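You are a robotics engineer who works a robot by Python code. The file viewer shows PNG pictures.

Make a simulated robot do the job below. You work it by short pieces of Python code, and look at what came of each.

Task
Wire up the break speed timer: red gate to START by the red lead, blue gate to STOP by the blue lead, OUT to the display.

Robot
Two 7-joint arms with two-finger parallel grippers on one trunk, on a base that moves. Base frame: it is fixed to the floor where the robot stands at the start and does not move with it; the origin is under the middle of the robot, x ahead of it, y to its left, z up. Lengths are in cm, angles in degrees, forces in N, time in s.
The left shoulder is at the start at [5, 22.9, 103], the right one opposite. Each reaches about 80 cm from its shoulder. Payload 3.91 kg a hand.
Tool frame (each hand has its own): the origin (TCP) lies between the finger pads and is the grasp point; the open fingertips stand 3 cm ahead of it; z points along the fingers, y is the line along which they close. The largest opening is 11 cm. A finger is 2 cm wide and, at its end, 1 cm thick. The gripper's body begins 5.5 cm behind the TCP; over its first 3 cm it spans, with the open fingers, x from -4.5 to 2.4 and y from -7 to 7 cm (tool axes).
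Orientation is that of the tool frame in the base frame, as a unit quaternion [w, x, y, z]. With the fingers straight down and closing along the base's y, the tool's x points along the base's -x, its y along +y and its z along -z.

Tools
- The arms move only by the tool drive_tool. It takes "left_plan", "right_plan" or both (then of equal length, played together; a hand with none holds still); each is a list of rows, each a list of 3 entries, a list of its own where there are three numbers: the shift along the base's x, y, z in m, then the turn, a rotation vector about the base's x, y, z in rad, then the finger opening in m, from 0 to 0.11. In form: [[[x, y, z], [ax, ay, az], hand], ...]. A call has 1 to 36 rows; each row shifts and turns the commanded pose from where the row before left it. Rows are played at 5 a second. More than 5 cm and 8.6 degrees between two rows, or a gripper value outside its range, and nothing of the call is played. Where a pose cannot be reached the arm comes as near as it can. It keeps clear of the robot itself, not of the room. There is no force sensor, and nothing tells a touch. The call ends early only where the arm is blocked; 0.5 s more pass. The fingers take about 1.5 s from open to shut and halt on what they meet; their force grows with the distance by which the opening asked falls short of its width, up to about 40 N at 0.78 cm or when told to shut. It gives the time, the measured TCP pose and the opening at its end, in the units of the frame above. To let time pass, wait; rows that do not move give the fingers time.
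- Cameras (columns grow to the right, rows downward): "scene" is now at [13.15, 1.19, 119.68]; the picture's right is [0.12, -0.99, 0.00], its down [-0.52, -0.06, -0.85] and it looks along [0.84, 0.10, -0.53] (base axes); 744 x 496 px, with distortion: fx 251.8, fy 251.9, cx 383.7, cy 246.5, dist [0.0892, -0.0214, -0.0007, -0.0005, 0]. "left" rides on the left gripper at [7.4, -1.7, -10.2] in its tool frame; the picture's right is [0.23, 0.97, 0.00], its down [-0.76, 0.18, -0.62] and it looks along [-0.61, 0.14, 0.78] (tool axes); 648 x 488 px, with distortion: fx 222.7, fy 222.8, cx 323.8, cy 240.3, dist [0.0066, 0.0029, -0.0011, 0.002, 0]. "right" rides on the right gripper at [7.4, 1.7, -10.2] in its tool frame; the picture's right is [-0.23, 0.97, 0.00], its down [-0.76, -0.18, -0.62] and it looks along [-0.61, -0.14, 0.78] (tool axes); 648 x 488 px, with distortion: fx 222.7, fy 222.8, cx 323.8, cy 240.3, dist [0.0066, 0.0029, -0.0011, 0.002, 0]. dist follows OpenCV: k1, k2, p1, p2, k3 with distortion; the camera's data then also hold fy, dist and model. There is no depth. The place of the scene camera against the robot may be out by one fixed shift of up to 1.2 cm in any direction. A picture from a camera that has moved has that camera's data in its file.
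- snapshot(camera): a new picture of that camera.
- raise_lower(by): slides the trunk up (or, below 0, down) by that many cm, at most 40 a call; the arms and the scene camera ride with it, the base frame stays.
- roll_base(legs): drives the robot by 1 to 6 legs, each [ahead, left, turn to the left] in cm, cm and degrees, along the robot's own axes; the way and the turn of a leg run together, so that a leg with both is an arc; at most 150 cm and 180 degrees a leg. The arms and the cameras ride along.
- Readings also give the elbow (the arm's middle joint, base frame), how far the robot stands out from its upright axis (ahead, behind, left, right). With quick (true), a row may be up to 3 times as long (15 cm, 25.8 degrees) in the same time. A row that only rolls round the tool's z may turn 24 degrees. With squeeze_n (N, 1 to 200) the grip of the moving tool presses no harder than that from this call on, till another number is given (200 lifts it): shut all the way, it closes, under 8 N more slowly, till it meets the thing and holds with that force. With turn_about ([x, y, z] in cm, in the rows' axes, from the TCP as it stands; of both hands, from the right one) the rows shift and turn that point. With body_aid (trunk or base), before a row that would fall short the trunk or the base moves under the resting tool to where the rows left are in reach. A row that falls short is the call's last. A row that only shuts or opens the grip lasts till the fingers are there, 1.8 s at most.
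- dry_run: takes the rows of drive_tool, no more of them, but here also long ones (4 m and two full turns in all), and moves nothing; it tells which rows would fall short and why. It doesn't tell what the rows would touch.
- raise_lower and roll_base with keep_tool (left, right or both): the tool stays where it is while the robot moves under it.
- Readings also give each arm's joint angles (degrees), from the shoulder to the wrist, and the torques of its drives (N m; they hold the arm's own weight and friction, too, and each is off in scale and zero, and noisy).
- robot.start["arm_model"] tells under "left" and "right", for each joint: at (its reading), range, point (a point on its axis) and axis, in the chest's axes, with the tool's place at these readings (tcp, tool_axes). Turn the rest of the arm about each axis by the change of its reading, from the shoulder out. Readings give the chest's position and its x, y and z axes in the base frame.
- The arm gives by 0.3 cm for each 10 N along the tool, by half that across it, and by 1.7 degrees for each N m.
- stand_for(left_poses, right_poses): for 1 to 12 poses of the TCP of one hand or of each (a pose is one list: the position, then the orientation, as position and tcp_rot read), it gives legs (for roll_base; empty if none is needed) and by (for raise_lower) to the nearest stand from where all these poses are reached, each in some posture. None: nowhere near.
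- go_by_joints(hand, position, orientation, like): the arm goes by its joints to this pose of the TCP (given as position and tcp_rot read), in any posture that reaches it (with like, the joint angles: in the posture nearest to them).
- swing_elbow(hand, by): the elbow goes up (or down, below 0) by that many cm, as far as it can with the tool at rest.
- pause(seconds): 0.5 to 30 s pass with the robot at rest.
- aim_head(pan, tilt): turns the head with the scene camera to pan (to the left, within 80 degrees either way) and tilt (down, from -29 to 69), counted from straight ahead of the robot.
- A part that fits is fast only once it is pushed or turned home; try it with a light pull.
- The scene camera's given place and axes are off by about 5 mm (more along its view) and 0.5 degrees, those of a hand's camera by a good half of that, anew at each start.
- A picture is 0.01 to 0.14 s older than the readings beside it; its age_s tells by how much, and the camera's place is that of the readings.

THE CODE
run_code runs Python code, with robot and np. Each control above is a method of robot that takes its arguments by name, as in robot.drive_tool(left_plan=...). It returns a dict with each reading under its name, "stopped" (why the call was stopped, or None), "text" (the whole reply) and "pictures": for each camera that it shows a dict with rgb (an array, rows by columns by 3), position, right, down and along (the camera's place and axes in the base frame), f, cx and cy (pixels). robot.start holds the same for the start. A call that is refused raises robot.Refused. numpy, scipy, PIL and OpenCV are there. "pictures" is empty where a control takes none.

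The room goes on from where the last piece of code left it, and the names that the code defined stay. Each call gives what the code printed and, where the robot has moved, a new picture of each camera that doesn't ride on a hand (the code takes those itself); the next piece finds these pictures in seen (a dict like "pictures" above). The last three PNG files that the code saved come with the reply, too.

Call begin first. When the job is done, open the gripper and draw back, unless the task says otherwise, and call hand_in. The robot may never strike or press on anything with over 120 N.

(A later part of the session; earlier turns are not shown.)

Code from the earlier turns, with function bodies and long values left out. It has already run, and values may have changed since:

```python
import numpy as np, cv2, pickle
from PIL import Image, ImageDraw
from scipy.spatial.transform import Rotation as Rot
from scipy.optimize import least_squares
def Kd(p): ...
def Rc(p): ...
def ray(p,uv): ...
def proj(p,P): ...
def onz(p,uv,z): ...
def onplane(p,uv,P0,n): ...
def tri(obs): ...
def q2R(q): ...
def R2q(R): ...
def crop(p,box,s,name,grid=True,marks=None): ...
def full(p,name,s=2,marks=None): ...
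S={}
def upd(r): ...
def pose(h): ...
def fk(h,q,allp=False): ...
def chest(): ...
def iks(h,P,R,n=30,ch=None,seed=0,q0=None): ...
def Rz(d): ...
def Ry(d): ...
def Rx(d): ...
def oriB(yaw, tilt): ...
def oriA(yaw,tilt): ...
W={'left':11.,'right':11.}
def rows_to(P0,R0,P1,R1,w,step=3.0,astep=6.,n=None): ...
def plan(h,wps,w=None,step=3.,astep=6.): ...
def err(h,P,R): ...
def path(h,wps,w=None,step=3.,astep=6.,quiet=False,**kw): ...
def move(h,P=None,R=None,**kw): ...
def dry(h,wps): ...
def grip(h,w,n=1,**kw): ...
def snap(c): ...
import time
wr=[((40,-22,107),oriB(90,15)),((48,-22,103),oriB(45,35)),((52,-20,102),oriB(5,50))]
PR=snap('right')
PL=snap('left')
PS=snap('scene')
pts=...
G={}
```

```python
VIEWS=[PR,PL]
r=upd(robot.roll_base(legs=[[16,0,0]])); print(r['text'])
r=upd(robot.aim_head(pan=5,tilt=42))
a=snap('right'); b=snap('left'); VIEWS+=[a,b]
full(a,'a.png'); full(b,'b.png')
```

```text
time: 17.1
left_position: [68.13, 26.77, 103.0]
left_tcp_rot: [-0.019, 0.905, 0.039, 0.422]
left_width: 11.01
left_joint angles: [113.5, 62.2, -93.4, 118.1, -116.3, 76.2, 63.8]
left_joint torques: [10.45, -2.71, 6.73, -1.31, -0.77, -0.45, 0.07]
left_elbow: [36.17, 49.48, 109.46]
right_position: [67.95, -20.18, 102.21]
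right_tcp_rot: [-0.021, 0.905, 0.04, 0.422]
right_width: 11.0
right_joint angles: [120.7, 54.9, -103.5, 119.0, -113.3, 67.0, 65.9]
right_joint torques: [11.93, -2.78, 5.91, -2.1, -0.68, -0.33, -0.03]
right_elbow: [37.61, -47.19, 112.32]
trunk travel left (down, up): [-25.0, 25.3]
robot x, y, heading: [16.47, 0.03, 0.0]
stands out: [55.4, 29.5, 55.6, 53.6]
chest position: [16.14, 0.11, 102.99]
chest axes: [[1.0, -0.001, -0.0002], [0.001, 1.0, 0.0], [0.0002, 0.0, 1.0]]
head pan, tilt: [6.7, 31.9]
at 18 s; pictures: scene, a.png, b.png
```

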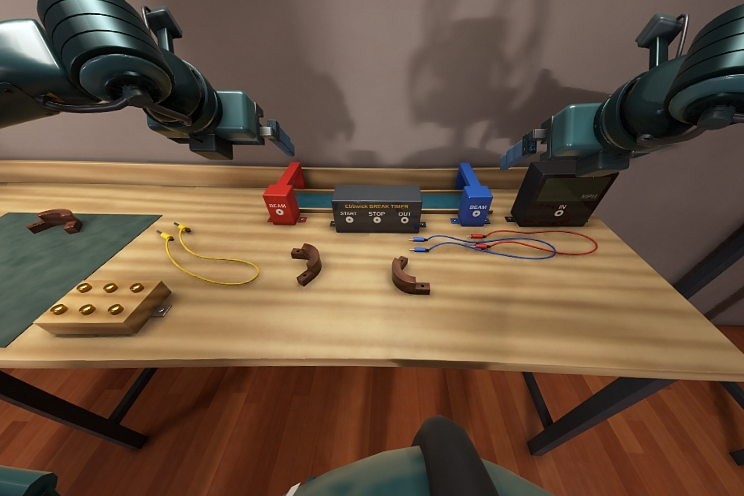

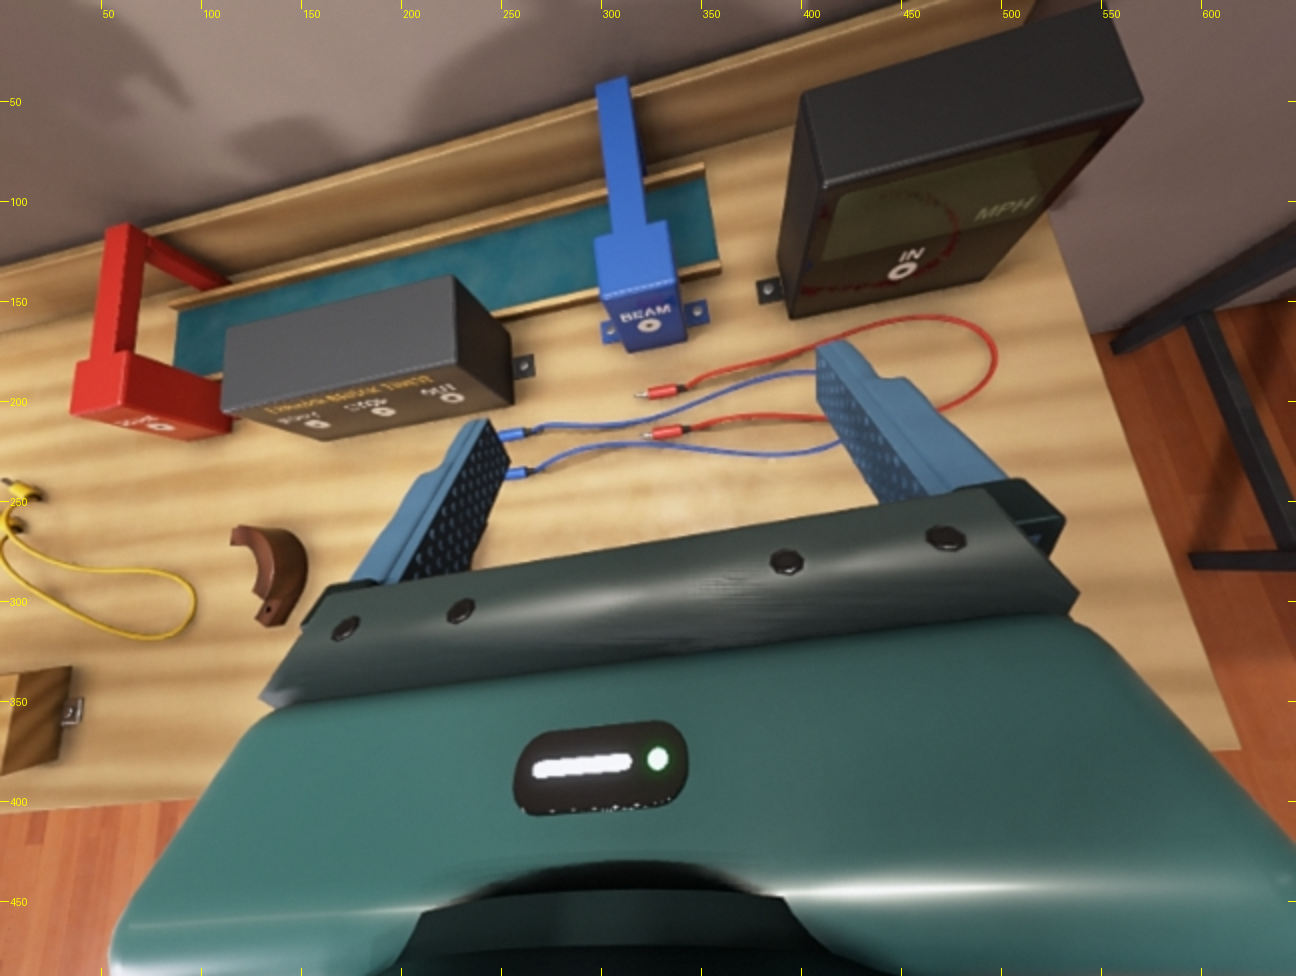

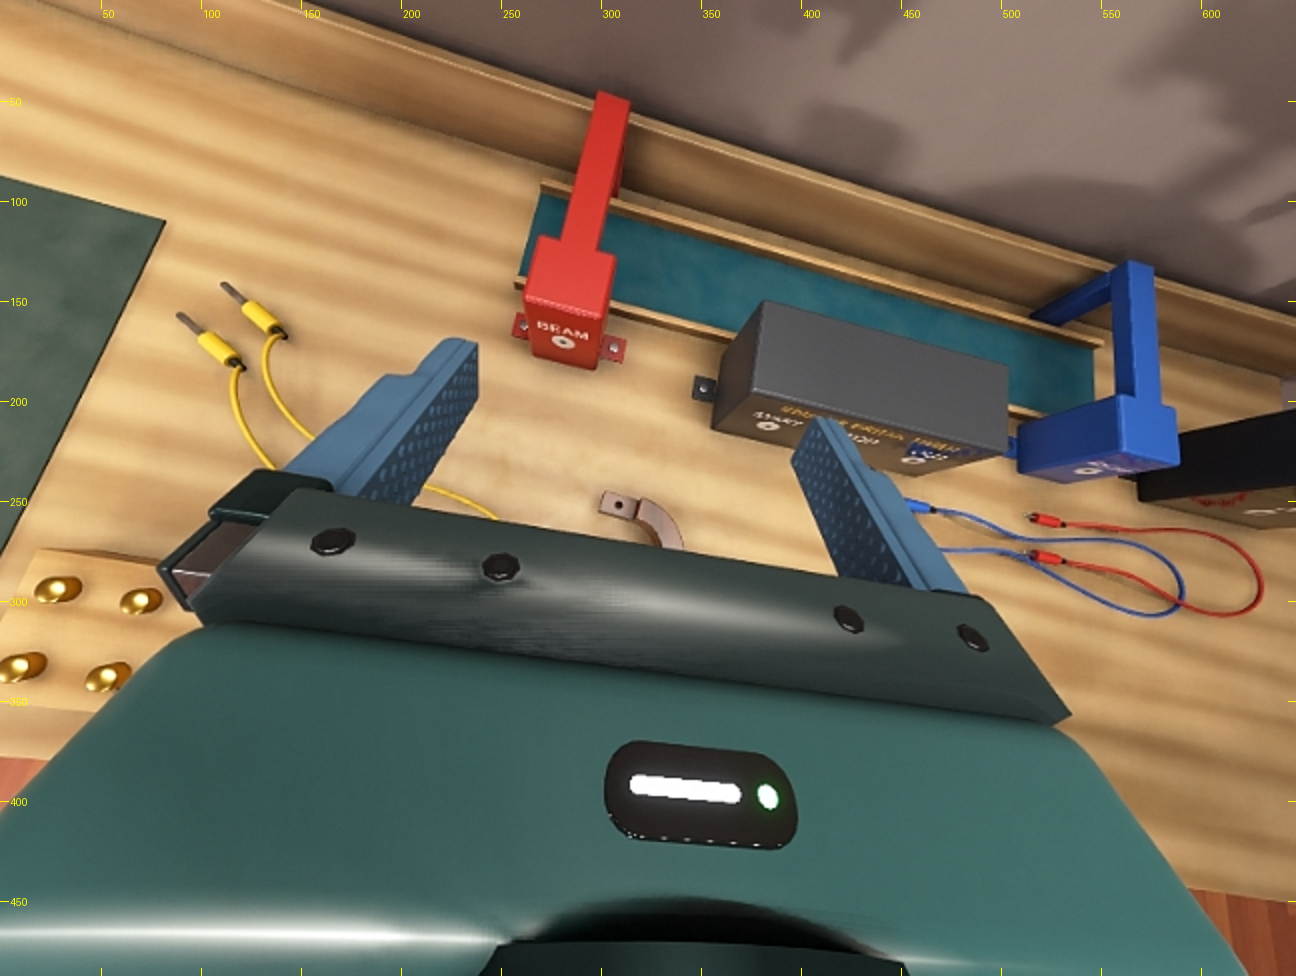

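```python
lib3=r'''
CMD={h:pose(h) for h in('left','right')}
def sync(h): CMD[h]=pose(h)
def plan(h,wps,w=None,step=3.,astep=6.):
    P,R=CMD[h]; w=W[h] if w is None else w; rows=[]
    for P1,R1 in wps:
        P1=P if P1 is None else np.array(P1,float); R1=R if R1 is None else R1
        rows+=rows_to(P,R,P1,R1,w,step,astep); P,R=P1,R1
    return rows,P,R
def path(h,wps,w=None,step=3.,astep=6.,quiet=False,**kw):
    rows,P,R=plan(h,wps,w,step,astep)
    if w is not None: W[h]=w
    bad=False
    for i in range(0,len(rows),36):
        r=upd(robot.drive_tool(**{h+'_plan':rows[i:i+36]},**kw))
        if r.get('stopped'): print(r['text'][:600]); bad=True; break
    e=err(h,P,R)
    CMD[h]=(P,R)
    if bad or np.linalg.norm(e[0])>1.0: print('RESYNC',r['text'][:300]); sync(h)
    if not quiet: print(h,'at',S[h+'_position'],'err',e[0],e[1].round(1),'w',S[h+'_width'],'q',S[h+'_joint angles'])
    return r
def shift(h,d,**kw): return move(h,CMD[h][0]+np.array(d,float),None,**kw)
'''
open('lib3.py','w').write(lib3); exec(lib3)
move('left',(62,36,102),oriB(5,60),w=2)
move('right',(66,-18,92),oriB(5,70),w=2); a=snap('right'); VIEWS.append(a); full(a,'a.png')
move('right',(69,2,90),oriB(20,70)); b=snap('right'); VIEWS.append(b); full(b,'b.png')
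uv=proj(b,G['STOP']); crop(b,(uv[0]-90,uv[1]-50,uv[0]+90,uv[1]+50),7,'c.png')
```

```text
left at [62.02, 36.14, 101.94] err [ 0.02  0.14 -0.06] [-0.  -0.1 -0.1] w 1.99 q [110.9, 88.9, -91.6, 132.3, -123.5, 65.2, 55.0]
right at [66.06, -17.98, 92.8] err [0.06 0.02 0.8 ] [ 0.   1.5 -0.2] w 2.11 q [105.1, 55.5, -113.7, 133.8, -163.6, 68.1, 97.1]
right at [69.03, 1.92, 90.75] err [ 0.03 -0.08  0.75] [-0.7  1.6 -0.1] w 2.04 q [98.9, 21.8, -108.8, 113.3, -161.9, 65.7, 99.8]
at 23 s; pictures: scene, a.png, b.png, c.png
```

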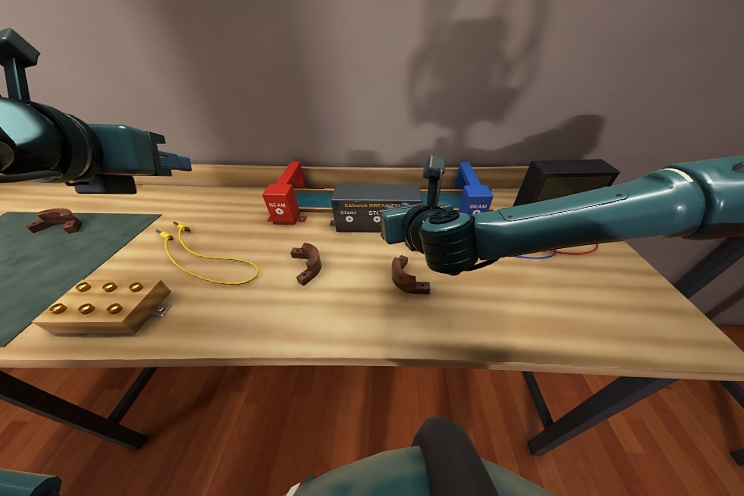

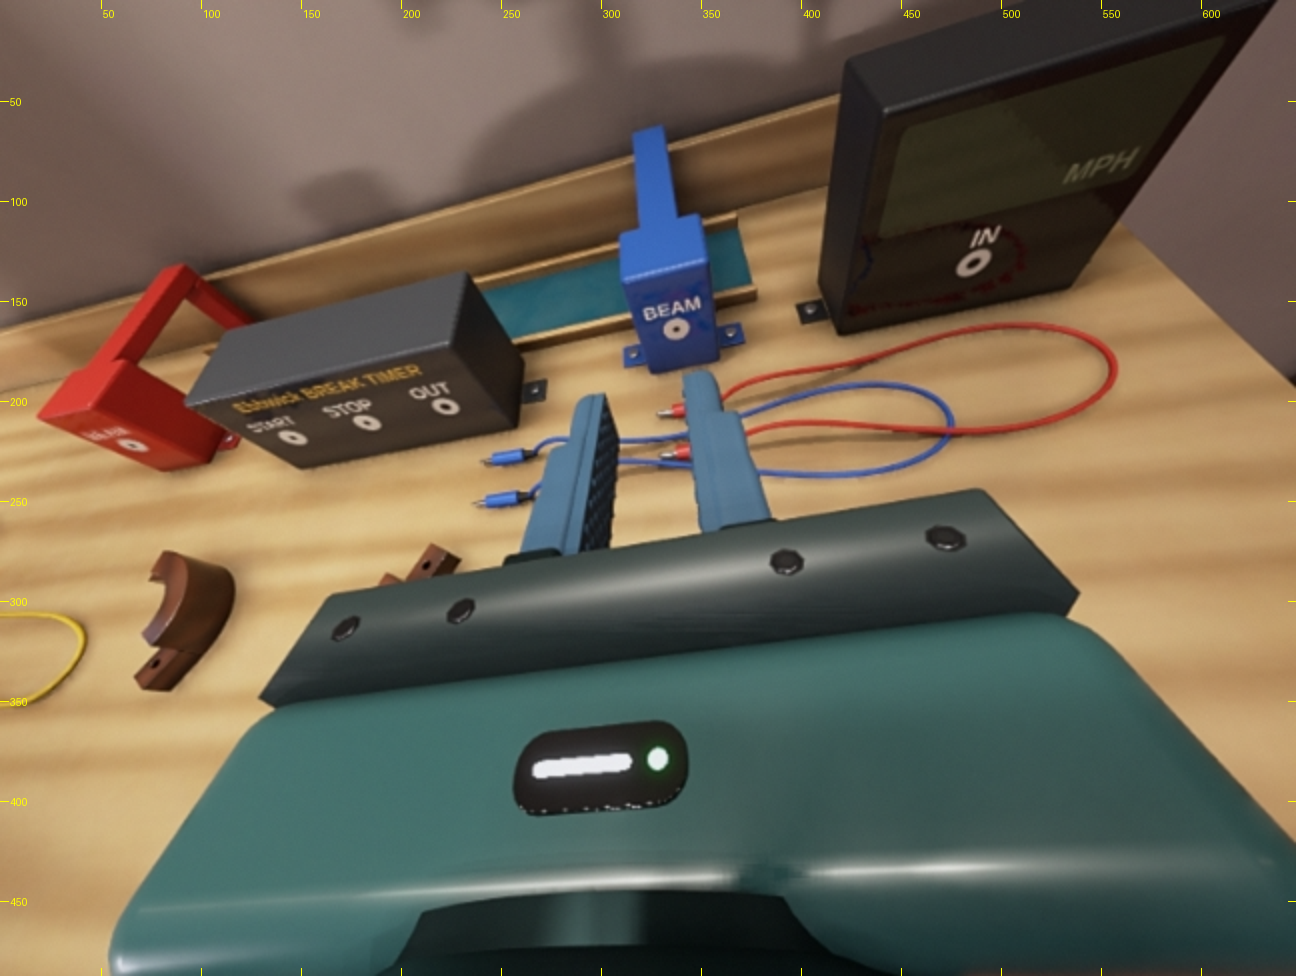

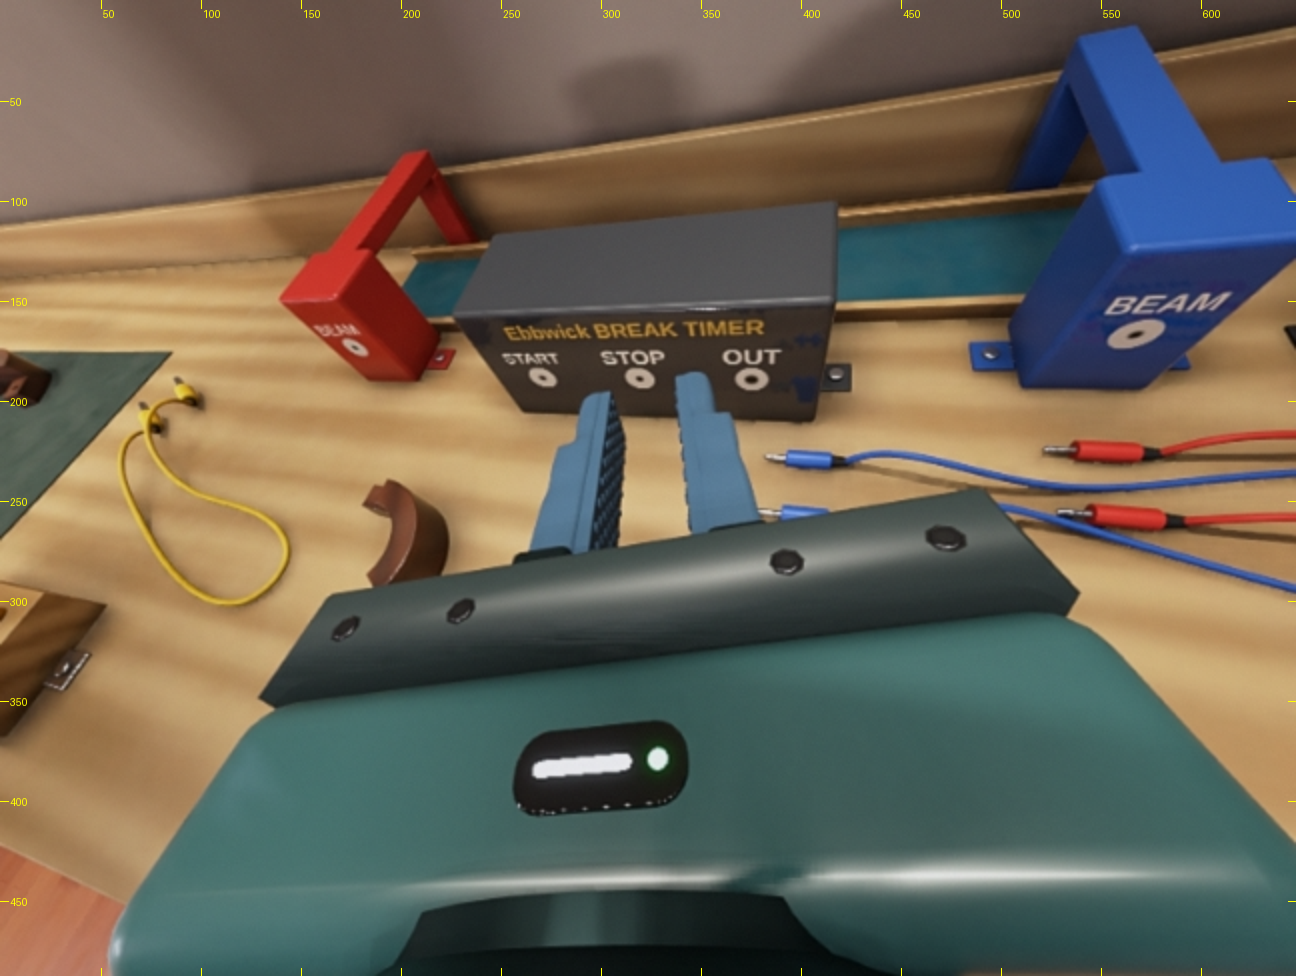

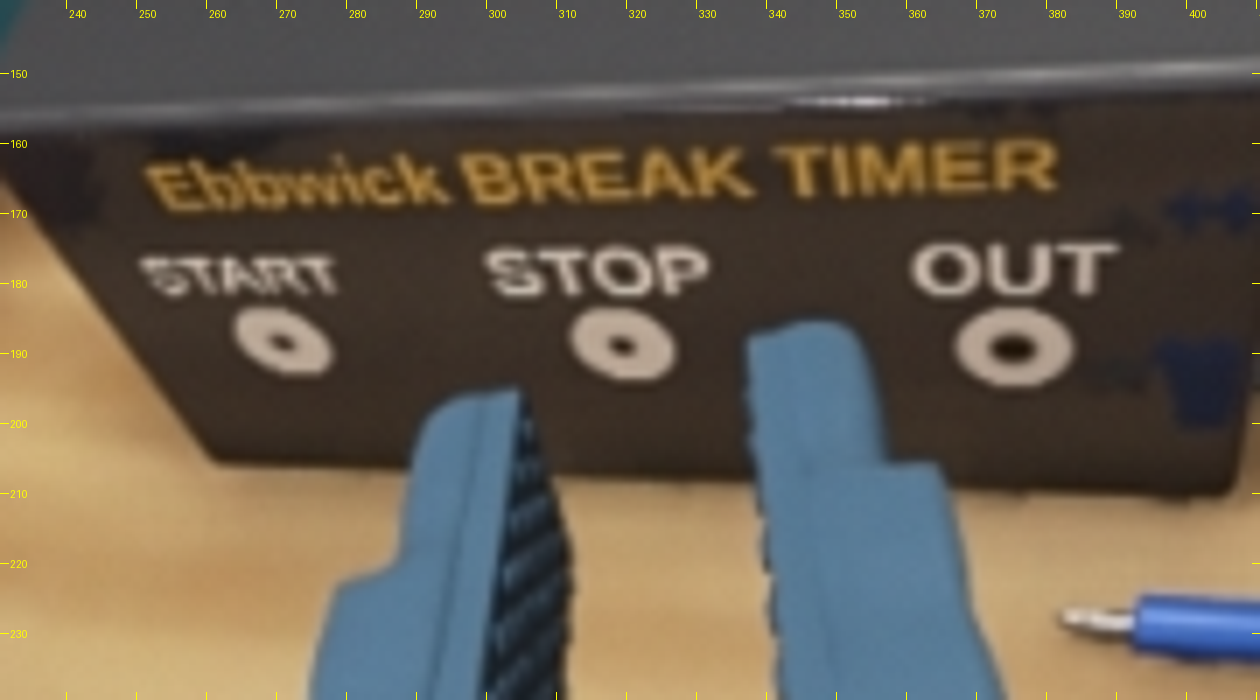

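```python
sync('right')
def look(h,P,R,name=None,via=[]):
    r=path(h,via+[(P,R)]); 
    t=r['text'].split('\n')
    ex=[l for l in t if not any(l.startswith(k) for k in('time','left_','right_','trunk','robot x','stands','chest','head pan'))]
    if ex: print(ex)
    upd(robot.pause(seconds=0.5))
    a=snap(h); VIEWS.append(a)
    if name: full(a,name)
    return a
ims=[]
for P,R in [((70,10,88),oriB(25,55)),((73,6,88),oriB(55,55)),((72,-8,88),oriB(60,60)),((70,-6,88),oriB(5,50)),((70,-14,88),oriB(-20,50)),((74,-26,88),oriB(0,52)),((73,-32,90),oriB(40,60)),((70,-12,92),oriB(10,55)@Rz(35)),((70,-12,92),oriB(10,55)@Rz(-30))]:
    ims.append(look('right',P,R)['rgb'][:300])
Image.fromarray(np.vstack([np.hstack(ims[i:i+3]) for i in(0,3,6)])).save('a.png')
```

```text
right at [70.01, 10.13, 88.02] err [0.01 0.13 0.02] [ 0.4 -0.2 -0.2] w 2.04 q [99.8, 7.7, -107.4, 96.3, -140.9, 56.6, 88.5]
["right joints allow a turn about the tool's z of: [120.0, -310.0]"]
right at [72.99, 5.98, 88.01] err [-0.01 -0.02  0.01] [ 0.2 -0.2 -0. ] w 2.04 q [110.7, 15.3, -126.4, 89.9, -110.7, 8.6, 47.4]
["right joints allow a turn about the tool's z of: [200.0, -280.0]"]
right at [72.01, -7.96, 88.04] err [0.01 0.04 0.04] [0.3 0.2 0.1] w 2.04 q [120.2, 31.1, -145.5, 98.1, -124.7, -15.4, 52.6]
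["right joints allow a turn about the tool's z of: [120.0, -250.0]"]
right at [69.97, -6.01, 87.94] err [-0.03 -0.01 -0.06] [ 0.  -0.2 -0.2] w 2.04 q [97.4, 28.2, -104.3, 111.0, -139.6, 72.0, 91.3]
["right joints allow a turn about the tool's z of: [120.0, -300.0]"]
right at [70.06, -13.84, 88.19] err [0.06 0.16 0.19] [ 0.1 -0.3 -0.2] w 2.04 q [97.4, 31.2, -103.7, 110.8, -137.0, 89.2, 104.5]
["right joints allow a turn about the tool's z of: [90.0, -300.0]"]
right at [74.03, -25.97, 88.12] err [0.03 0.03 0.12] [ 0.2 -0.5 -0.1] w 2.04 q [100.5, 57.1, -109.4, 110.5, -139.9, 53.1, 75.5]
["right joints allow a turn about the tool's z of: [110.0, -270.0]"]
right at [73.19, -31.87, 90.03] err [0.19 0.13 0.03] [ 0.4 -0.2 -0.1] w 2.04 q [96.5, 72.6, -104.5, 95.2, -52.7, 26.9, -41.8]
["right joints allow a turn about the tool's z of: [240.0, -140.0]"]
right at [69.99, -11.97, 91.92] err [-0.01  0.03 -0.08] [-0.  -0.4 -0.1] w 2.04 q [95.3, 43.7, -96.9, 118.9, -142.5, 66.9, 114.1]
["right joints allow a turn about the tool's z of: [100.0, -320.0]"]
right at [70.04, -11.97, 91.96] err [ 0.04  0.03 -0.04] [ 0.2 -0.4  0.4] w 2.04 q [111.0, 41.0, -113.9, 118.8, -139.2, 58.7, 58.3]
["right joints allow a turn about the tool's z of: [170.0, -260.0]"]
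at 45 s; pictures: scene, a.png
```

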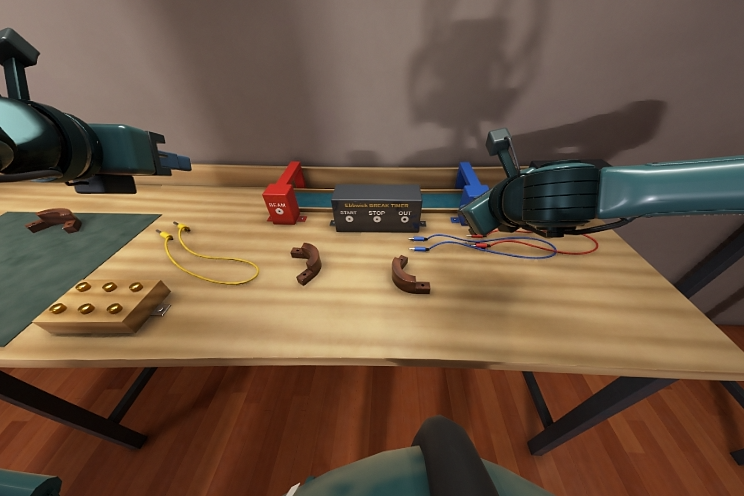

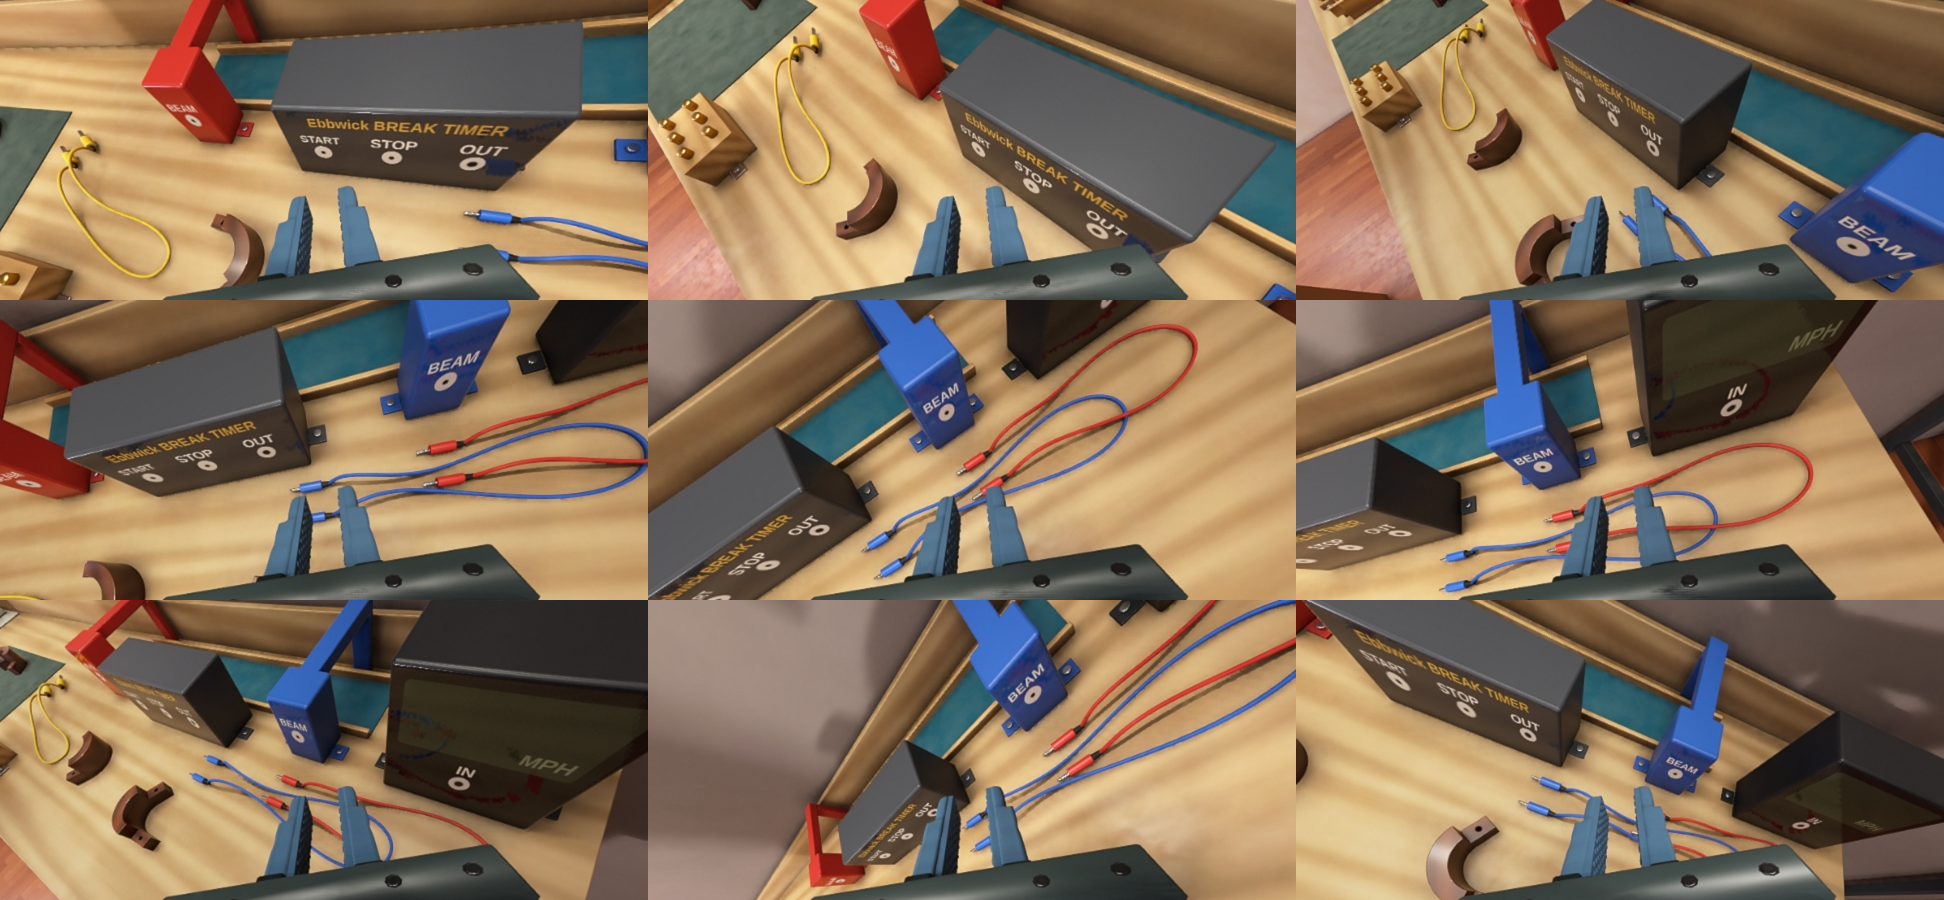

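```python
def look(h,P,R,name=None,via=[]):
    r=path(h,via+[(P,R)]); 
    t=r['text'].split('\n')
    ex=[l for l in t if not any(l.startswith(k) for k in('time','left_','right_','left joints','right joints','trunk','robot x','stands','chest','head pan'))]
    if ex: print(ex)
    upd(robot.pause(seconds=0.5))
    a=snap(h); a['cmd']=CMD[h]; VIEWS.append(a)
    if name: full(a,name)
    return a
move('right',(68,-32,98),oriB(20,50))
ims=[]
for P,R in [((72,46,92),oriB(15,48)),((72,32,89),oriB(0,52)),((72,28,89),oriB(-45,58)),((70,16,88),oriB(-10,55)),((72,10,88),oriB(-50,57)),((70,18,89),oriB(20,50)),((70,4,90),oriB(-25,58)),((68,20,93),oriB(-5,55)@Rz(30)),((68,20,93),oriB(-5,55)@Rz(-30))]:
    ims.append(look('left',P,R)['rgb'][:300])
Image.fromarray(np.vstack([np.hstack(ims[i:i+3]) for i in(0,3,6)])).save('a.png')
move('left',(68,34,98),oriB(-20,50))
```

```text
right at [68.06, -31.89, 98.09] err [0.06 0.11 0.09] [ 0.2 -0.2  0.1] w 2.04 q [121.4, 77.3, -112.1, 113.7, -96.6, 47.1, 21.2]
left at [72.03, 46.14, 91.94] err [ 0.03  0.14 -0.06] [-0.  -0.2 -0.2] w 1.99 q [98.4, 77.0, -97.4, 100.7, -122.6, 54.6, 49.7]
left at [72.1, 32.08, 89.09] err [0.1  0.08 0.09] [-0.1  0.  -0.2] w 1.99 q [93.7, 69.2, -99.9, 112.6, -135.9, 50.3, 62.4]
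left at [72.0, 28.21, 89.03] err [0.   0.21 0.03] [-0.1  0.2 -0.3] w 1.99 q [87.1, 70.7, -94.6, 97.7, -60.4, 30.1, -37.5]
left at [70.04, 16.07, 87.94] err [ 0.04  0.07 -0.06] [-0.1  0.1 -0.2] w 1.99 q [88.2, 51.7, -94.9, 120.1, -146.6, 61.6, 75.0]
left at [71.99, 10.07, 88.08] err [-0.01  0.07  0.08] [-0.4 -0.3 -0.2] w 1.99 q [98.8, 48.2, -110.1, 103.6, -97.8, 18.5, 12.0]
left at [69.99, 18.13, 89.01] err [-0.01  0.13  0.01] [-0.3 -0.1  0.2] w 1.99 q [92.0, 40.1, -96.2, 114.1, -140.4, 89.8, 96.8]
left at [69.98, 4.23, 89.83] err [-0.02  0.23 -0.17] [ 0.1 -0.3 -0.1] w 1.99 q [91.6, 36.6, -97.5, 114.7, -147.1, 55.6, 74.4]
left at [67.89, 20.1, 92.85] err [-0.11  0.1  -0.15] [ 0.1  0.2 -0.3] w 1.99 q [106.1, 57.9, -106.3, 125.8, -138.4, 62.4, 48.4]
left at [67.84, 20.14, 92.81] err [-0.16  0.14 -0.19] [-0.2 -0.3 -0.1] w 1.99 q [95.0, 58.9, -94.5, 126.0, -140.4, 66.2, 104.6]
left at [68.04, 34.2, 97.93] err [ 0.04  0.2  -0.07] [-0.2 -0.2 -0.3] w 1.99 q [103.6, 80.4, -92.0, 111.7, -95.1, 50.5, 14.9]
at 71 s; pictures: scene, a.png
```

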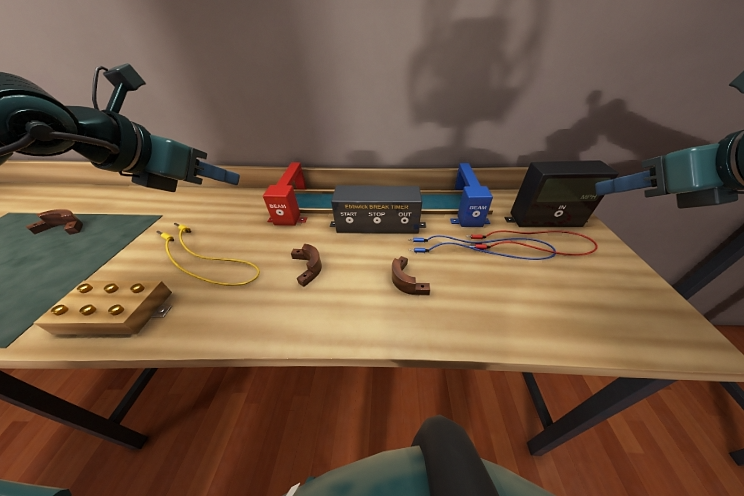

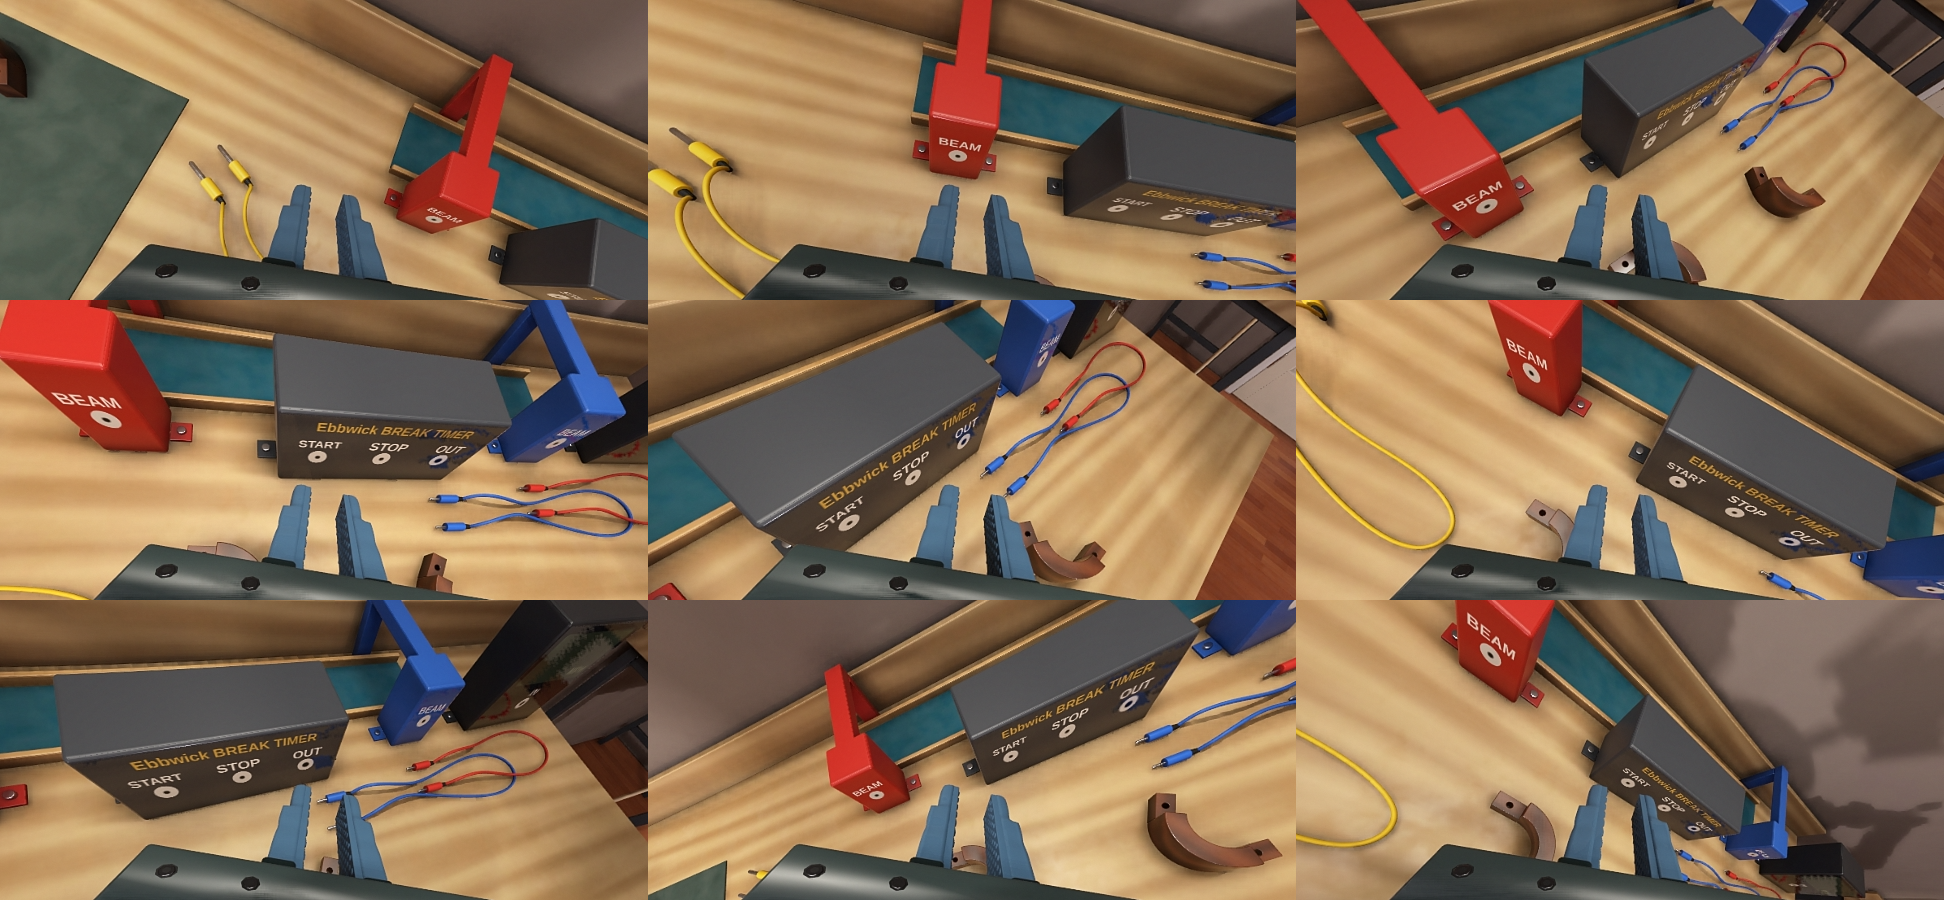

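```python
lib4=r'''
SOCK=['RG','START','STOP','OUT','BG','IN']
YAW=2.7
def axes(yaw=None):
    R=Rz(YAW if yaw is None else yaw); return R[:,0],-R[:,1],np.array([0,0,-1.])  # into the face, right, down
def rect(p,C,half=2.0,res=0.025,ax=None):
    n,r,d=axes() if ax is None else ax
    N=int(round(2*half/res))+1; g=np.linspace(-half,half,N); U,V=np.meshgrid(g,g)
    P=C+U.reshape(-1,1)*r+V.reshape(-1,1)*d
    uv=proj(p,P).reshape(N,N,2).astype(np.float32)
    return cv2.remap(p['rgb'],uv[...,0],uv[...,1],cv2.INTER_CUBIC,borderValue=0),g
def ringfind(p,k,C=None,half=1.8,res=0.025):
    C=G[k] if C is None else C
    X=(C-p['position'])@Rc(p)
    if X[2]<3: return None
    uv=proj(p,C); h,w=p['rgb'].shape[:2]
    if not(6<uv[0]<w-6 and 6<uv[1]<h-6): return None
    im,g=rect(p,C,half,res); m=im.astype(np.float32).min(2)
    t=np.arange(-0.95,0.951,res); U,V=np.meshgrid(t,t); rr=np.hypot(U,V)
    ro=RO[k]; ri=RI[k]
    T=cv2.GaussianBlur(((rr<ro)&(rr>ri)).astype(np.float32),(0,0),2.5)
    c=cv2.matchTemplate(m,T,cv2.TM_CCOEFF_NORMED); iy,ix=np.unravel_index(c.argmax(),c.shape)
    if not(0<iy<c.shape[0]-1 and 0<ix<c.shape[1]-1): return None
    dx=.5*(c[iy,ix-1]-c[iy,ix+1])/(c[iy,ix-1]-2*c[iy,ix]+c[iy,ix+1]); dy=.5*(c[iy-1,ix]-c[iy+1,ix])/(c[iy-1,ix]-2*c[iy,ix]+c[iy+1,ix])
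    o=(len(t)-1)/2; u=-half+(ix+dx+o)*res; v=-half+(iy+dy+o)*res
    n,r,d=axes()
    return proj(p,C+u*r+v*d),float(c.max()),(u,v),im
RO={k:0.76 for k in SOCK}; RI={k:0.2 for k in SOCK}
for k in('OUT','IN'): RO[k]=0.8; RI[k]=0.33
'''
open('lib4.py','w').write(lib4); exec(lib4)
OBS=[]; tiles=[]
for i,p in enumerate(VIEWS):
    for k in SOCK:
        f=ringfind(p,k)
        if f and f[1]>0.7:
            OBS.append((i,k,f[0],f[1])); t=f[3].copy()
            c=(int(round((f[2][0]+1.8)/.025)),int(round((f[2][1]+1.8)/.025)))
            cv2.circle(t,c,int(RO[k]/.025),(0,255,0),1); cv2.putText(t,f'{i} {k} {f[1]:.2f}',(2,140),0,0.4,(255,255,0)); tiles.append(t)
print(len(OBS))
while len(tiles)%12: tiles.append(tiles[0]*0)
Image.fromarray(np.vstack([np.hstack(tiles[i:i+12]) for i in range(0,len(tiles),12)])).save('a.png')
```

```text
30
at 71 s; pictures: a.png
```

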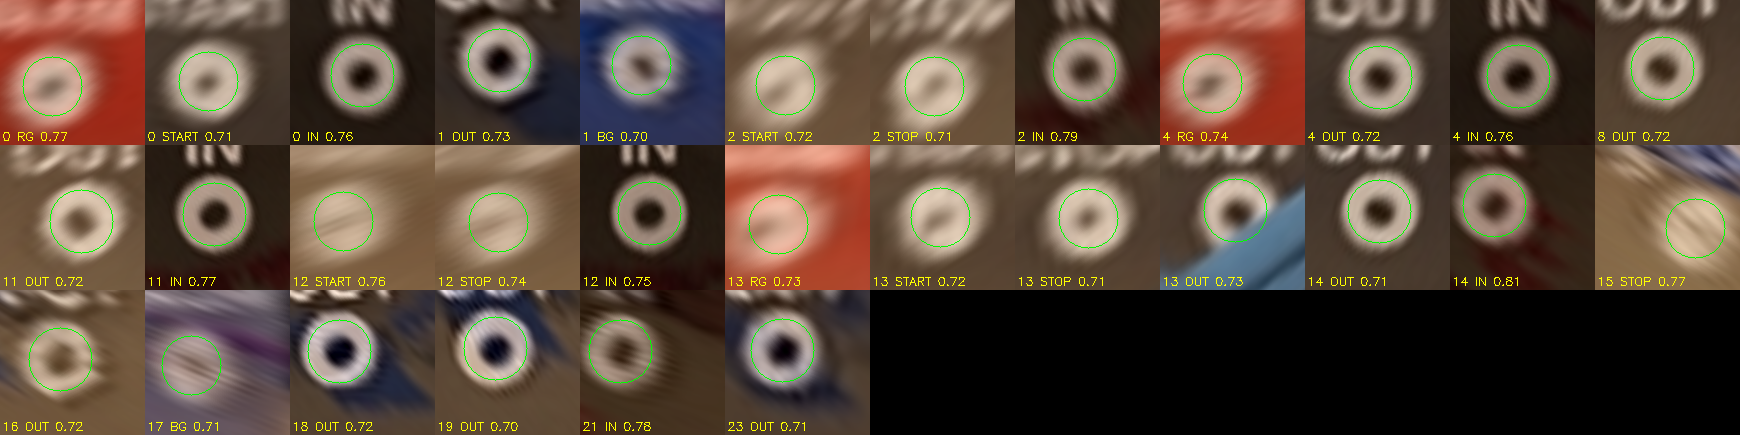

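```python
lib4=lib4.replace('np.arange(-0.95,0.951,res)','np.arange(-1.15,1.151,res)').replace('{k:0.76','{k:0.92').replace('RO[k]=0.8','RO[k]=0.92').replace('half=1.8','half=2.1').replace('RI[k]=0.33','RI[k]=0.38').replace('{k:0.2 for','{k:0.24 for')
open('lib4.py','w').write(lib4); exec(lib4)
def detect(views,thr=0.86,name='a.png',cal=lambda p:p):
    OBS=[]; tiles=[]
    for i,p in enumerate(views):
        for k in SOCK:
            f=ringfind(cal(p),k)
            if f and f[1]>thr:
                OBS.append((i,k,f[0],f[1])); t=f[3].copy()
                c=(int(round((f[2][0]+2.1)/.025)),int(round((f[2][1]+2.1)/.025)))
                cv2.circle(t,c,int(RO[k]/.025),(0,255,0),1); cv2.putText(t,f'{i} {k} {f[1]:.2f}',(2,160),0,0.55,(255,255,0)); tiles.append(cv2.resize(t,(125,125),interpolation=cv2.INTER_AREA))
    while len(tiles)%14: tiles.append(tiles[0]*0)
    if name: Image.fromarray(np.vstack([np.hstack(tiles[i:i+14]) for i in range(0,len(tiles),14)])).save(name)
    return OBS
OBS=detect(VIEWS); print(len(OBS))
```

```text
107
at 71 s; pictures: a.png
```

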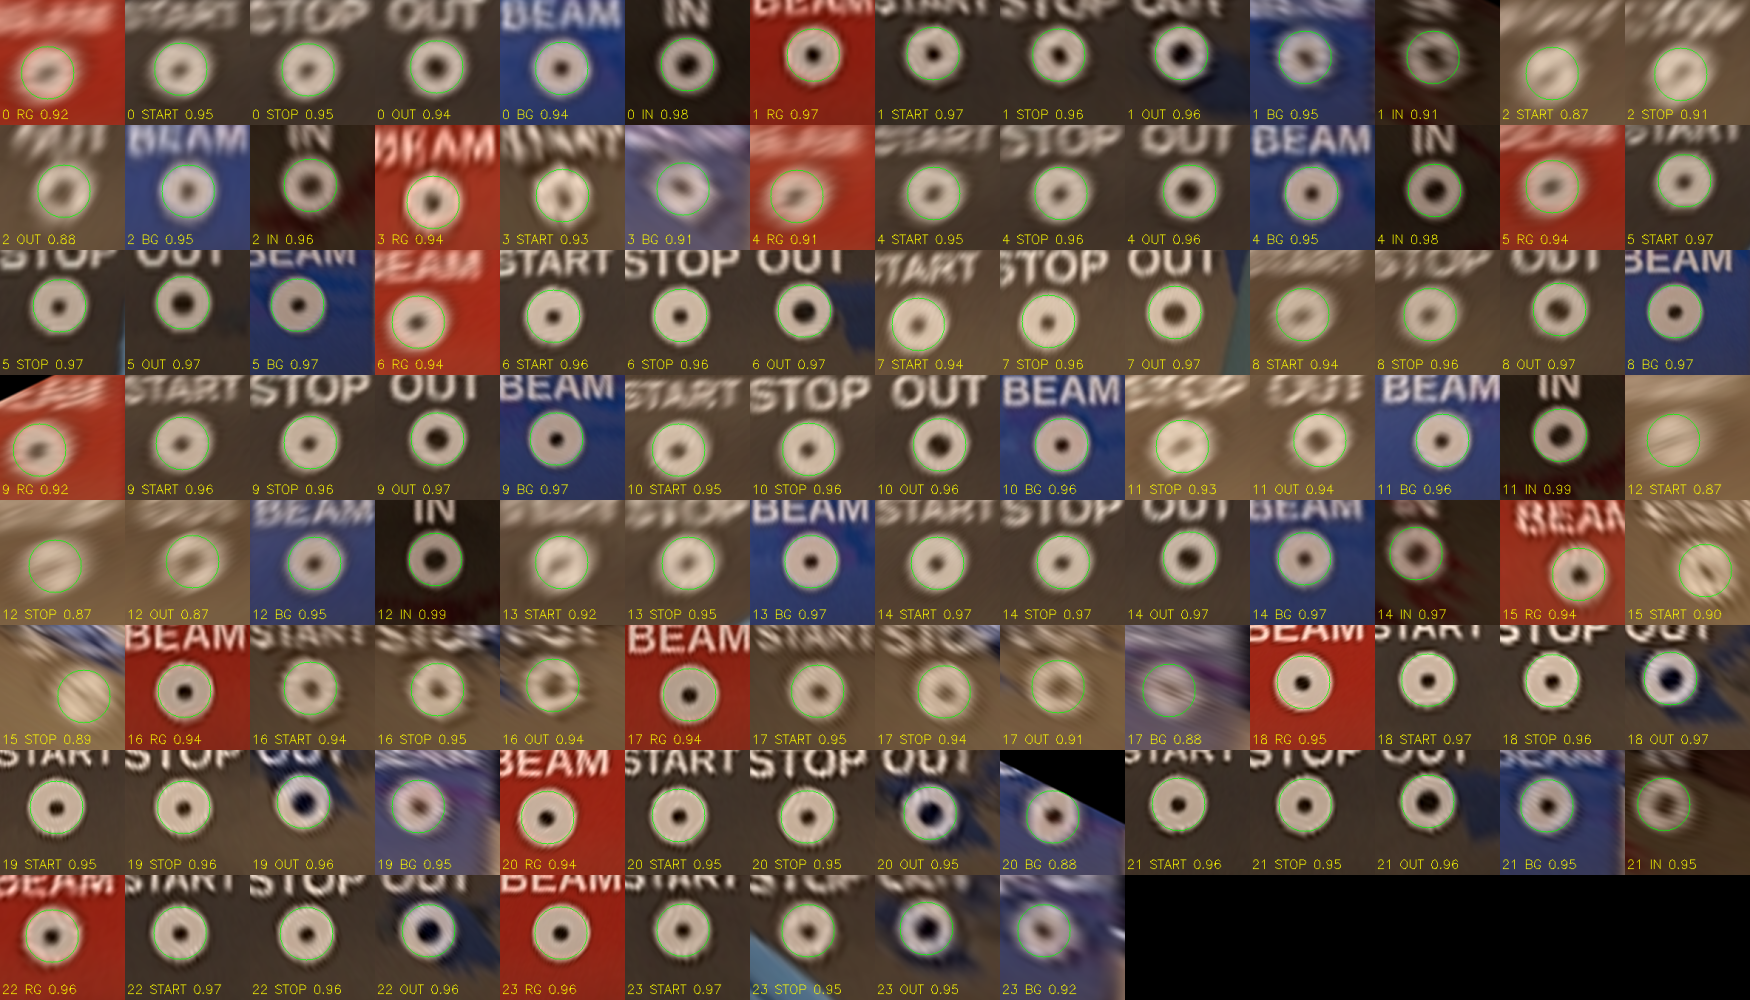

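```python
for i,p in enumerate(VIEWS):
    P,R=p['tool']; 
    print(i,p['cam'],R.T@(p['position']-P),np.degrees(Rot.from_matrix(R.T@Rc(p)).as_rotvec()).round(2), p['age_s'])
```

```text
0 right [  7.297   1.729 -10.413] [-27.41 -34.49  98.79] 0.043
1 left [  7.518  -1.692 -10.321] [-32.6  -25.72  73.76] 0.027
2 right [  7.405   1.743 -10.44 ] [-27.46 -34.67  98.77] 0.036
3 left [  7.303  -1.841 -10.428] [-32.55 -25.77  73.74] 0.024
4 right [  7.22    1.822 -10.407] [-27.22 -34.52  98.72] 0.042
5 right [  7.43    1.778 -10.305] [-27.4  -34.43  98.74] 0.031
6 right [  7.26    1.792 -10.47 ] [-27.41 -34.46  98.77] 0.046
7 right [  7.313   1.69  -10.239] [-27.41 -34.52  98.67] 0.034
8 right [  7.224   1.708 -10.212] [-27.43 -34.45  98.88] 0.022
9 right [  7.386   1.748 -10.319] [-27.46 -34.46  98.81] 0.046
10 right [  7.255   1.816 -10.253] [-27.46 -34.49  98.71] 0.035
11 right [  7.357   1.838 -10.293] [-27.33 -34.51  98.64] 0.04
12 right [  7.332   1.676 -10.354] [-27.35 -34.59  98.85] 0.029
13 right [  7.492   1.703 -10.403] [-27.31 -34.41  98.8 ] 0.023
14 right [  7.263   1.639 -10.279] [-27.41 -34.5   98.8 ] 0.043
15 left [  7.357  -1.596 -10.343] [-32.51 -25.88  73.77] 0.042
16 left [  7.187  -1.85  -10.222] [-32.66 -25.83  73.82] 0.03
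17 left [  7.425  -1.666 -10.181] [-32.61 -25.78  73.74] 0.037
18 left [  7.301  -1.806 -10.177] [-32.47 -25.89  73.77] 0.019
19 left [  7.322  -1.757 -10.275] [-32.45 -25.92  73.74] 0.048
20 left [  7.312  -1.909 -10.228] [-32.79 -25.91  73.8 ] 0.04
21 left [  7.412  -1.817 -10.358] [-32.62 -25.68  73.73] 0.046
22 left [  7.389  -1.922 -10.287] [-32.5  -25.79  73.75] 0.051
23 left [  7.481  -1.625 -10.217] [-32.52 -25.72  73.67] 0.025
at 71 s; pictures: none, as the robot has not moved
```

```python
lib5=r'''
CAL={'left':np.zeros(6),'right':np.zeros(6)}
def withcal(p,c):
    q=dict(p); R=Rc(p); q['position']=np.array(p['position'])+R@c[:3]
    R2=R@Rot.from_rotvec(np.radians(c[3:])).as_matrix(); q['right'],q['down'],q['along']=R2.T; return q
def cal(p):
    if p.get('caled') or p['cam'] not in CAL: return p
    q=withcal(p,CAL[p['cam']]); q['caled']=True; return q
'''
open('lib5.py','w').write(lib5); exec(lib5)
def BA(views,OBS,pv=None,skip=()):
    O=[o for o in OBS if o[3]>0.9 and o[0] not in skip]
    nv=len(views)
    def f(x):
        L=x[:18].reshape(6,3); C={'left':x[18:24],'right':x[24:30]}; res=[]
        qs={}
        for i,k,uv,s in O:
            if i not in qs:
                c=C[views[i]['cam']]+(x[30+6*i:36+6*i] if pv else 0)
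                qs[i]=withcal(views[i],c)
            res.append((proj(qs[i],L[SOCK.index(k)])-uv)/0.15)
        pr=[x[18:21]/.3,x[21:24]/.4,x[24:27]/.3,x[27:30]/.4]
        if pv: pr.append((x[30:].reshape(-1,6)/np.array([pv[0]]*3+[pv[1]]*3)).ravel())
        return np.concatenate(res+pr)
    x0=np.concatenate([np.array([G[k] for k in SOCK]).ravel(),np.zeros(12+(6*nv if pv else 0))])
    r=least_squares(f,x0,loss='soft_l1',f_scale=2,max_nfev=25)
    e=r.fun[:2*len(O)].reshape(-1,2)*0.15
    print('rms px',np.sqrt((e**2).mean()))
    cov=np.linalg.inv(r.jac.T@r.jac); sd=np.sqrt(np.diag(cov))
    for j,k in enumerate(SOCK): print(k,r.x[3*j:3*j+3],sd[3*j:3*j+3])
    print('left',r.x[18:24],sd[18:24]);print('right',r.x[24:30],sd[24:30])
    return r.x,O,e
x,O,e=BA(VIEWS,OBS)
for i in range(len(VIEWS)):
    m=[j for j,o in enumerate(O) if o[0]==i]
    if m: print(i,e[m].mean(0).round(2),e[m].std(0).round(2))
```

```text
rms px 0.4961027301846969
RG [82.025 33.493 80.626] [0.016 0.017 0.025]
START [80.162 14.924 80.575] [0.012 0.011 0.02 ]
STOP [80.583  7.939 80.571] [0.012 0.01  0.021]
OUT [81.012  0.951 80.554] [0.012 0.01  0.02 ]
BG [ 85.072 -17.328  80.618] [0.017 0.012 0.022]
IN [ 86.251 -37.22   80.582] [0.031 0.025 0.031]
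left [ 0.267  0.149 -0.082 -0.031 -0.295 -0.22 ] [0.016 0.023 0.021 0.039 0.024 0.019]
right [-0.044  0.108 -0.451 -0.109 -0.231  0.089] [0.015 0.015 0.019 0.023 0.024 0.018]
0 [ 0.26 -0.06] [0.12 0.1 ]
1 [-0.24  0.3 ] [0.19 0.15]
2 [ 0.09 -0.54] [0.12 0.15]
3 [ 0.11 -0.52] [0.28 0.07]
4 [-0.14 -0.85] [0.14 0.12]
5 [-0.07  0.73] [0.28 0.26]
6 [ 0.05 -0.3 ] [0.26 0.06]
7 [ 1.03 -0.29] [0.15 0.2 ]
8 [-0.46 -0.24] [0.32 0.17]
9 [-0.31  0.32] [0.21 0.05]
10 [-0.26  0.  ] [0.1  0.12]
11 [0.22 0.14] [0.54 0.3 ]
12 [ 0.69 -0.12] [0.01 0.05]
13 [0.02 1.05] [0.33 0.37]
14 [0.23 0.31] [0.33 0.12]
15 [-0.6   0.02] [0.14 0.13]
16 [0.55 0.06] [0.14 0.07]
17 [-0.24 -0.87] [0.23 0.14]
18 [0.39 0.62] [0.25 0.05]
19 [ 0.02 -0.12] [0.35 0.25]
20 [-0.09 -0.73] [0.14 0.25]
21 [0.31 0.29] [0.31 0.1 ]
22 [ 0.12 -0.22] [0.14 0.13]
23 [-1.16  0.17] [0.44 0.07]
at 71 s; pictures: none, as the robot has not moved
```

```python
t=time.time()
x,O,e=BA(VIEWS,OBS,pv=(0.05,0.06)); print(time.time()-t)
print(x[30:].reshape(-1,6).std(0))
for j,k in enumerate(SOCK): G[k]=x[3*j:3*j+3]
CAL['left']=x[18:24]; CAL['right']=x[24:30]
CV=[]
for i,p in enumerate(VIEWS):
    q=withcal(p,CAL[p['cam']]+x[30+6*i:36+6*i]); q['caled']=True; CV.append(q)
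for a,b in [('START','OUT'),('RG','BG'),('BG','IN')]:
    d=G[a]-G[b]; print(a,b,np.linalg.norm(d),np.degrees(np.arctan2(-d[0],d[1])))
MOUNT={}
for h in('left','right'):
    ps=[cal(p) for p in VIEWS if p['cam']==h]
    MOUNT[h]=(np.mean([p['tool'][1].T@(p['position']-p['tool'][0]) for p in ps],0),Rot.from_matrix([p['tool'][1].T@Rc(p) for p in ps]).mean().as_matrix())
    print(h,MOUNT[h])
crop(CV[9],(270,120,500,240),7,'a.png'); crop(CV[13],(300,80,520,240),6,'b.png'); crop(CV[15],(160,120,290,240),8,'c.png')
```

```text
rms px 0.04338462606239391
RG [82.058 33.506 80.569] [0.052 0.045 0.079]
START [80.161 14.909 80.564] [0.04  0.037 0.07 ]
STOP [80.576  7.918 80.56 ] [0.039 0.036 0.069]
OUT [80.988  0.937 80.558] [0.039 0.036 0.069]
BG [ 85.067 -17.336  80.56 ] [0.048 0.043 0.073]
IN [ 86.214 -37.264  80.586] [0.066 0.056 0.087]
left [ 0.151  0.188 -0.019  0.083 -0.126 -0.118] [0.049 0.047 0.074 0.062 0.065 0.061]
right [-0.014  0.18  -0.41  -0.001 -0.236  0.11 ] [0.044 0.046 0.071 0.061 0.06  0.06 ]
33.69601368904114
[0.039 0.042 0.048 0.034 0.031 0.03 ]
START OUT 13.996683979893259 3.389338528433335
RG BG 50.93073415432291 3.386975311603103
BG IN 19.96160331121775 3.2960089539069934
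left (array([  7.267,  -1.593, -10.408]), array([[ 0.228, -0.761, -0.607],
       [ 0.974,  0.18 ,  0.14 ],
       [ 0.003, -0.623,  0.782]]))
right (array([  7.441,   1.757, -10.77 ]), array([[-0.231, -0.761, -0.606],
       [ 0.973, -0.18 , -0.145],
       [ 0.002, -0.623,  0.782]]))
at 71 s; pictures: a.png, b.png, c.png
```

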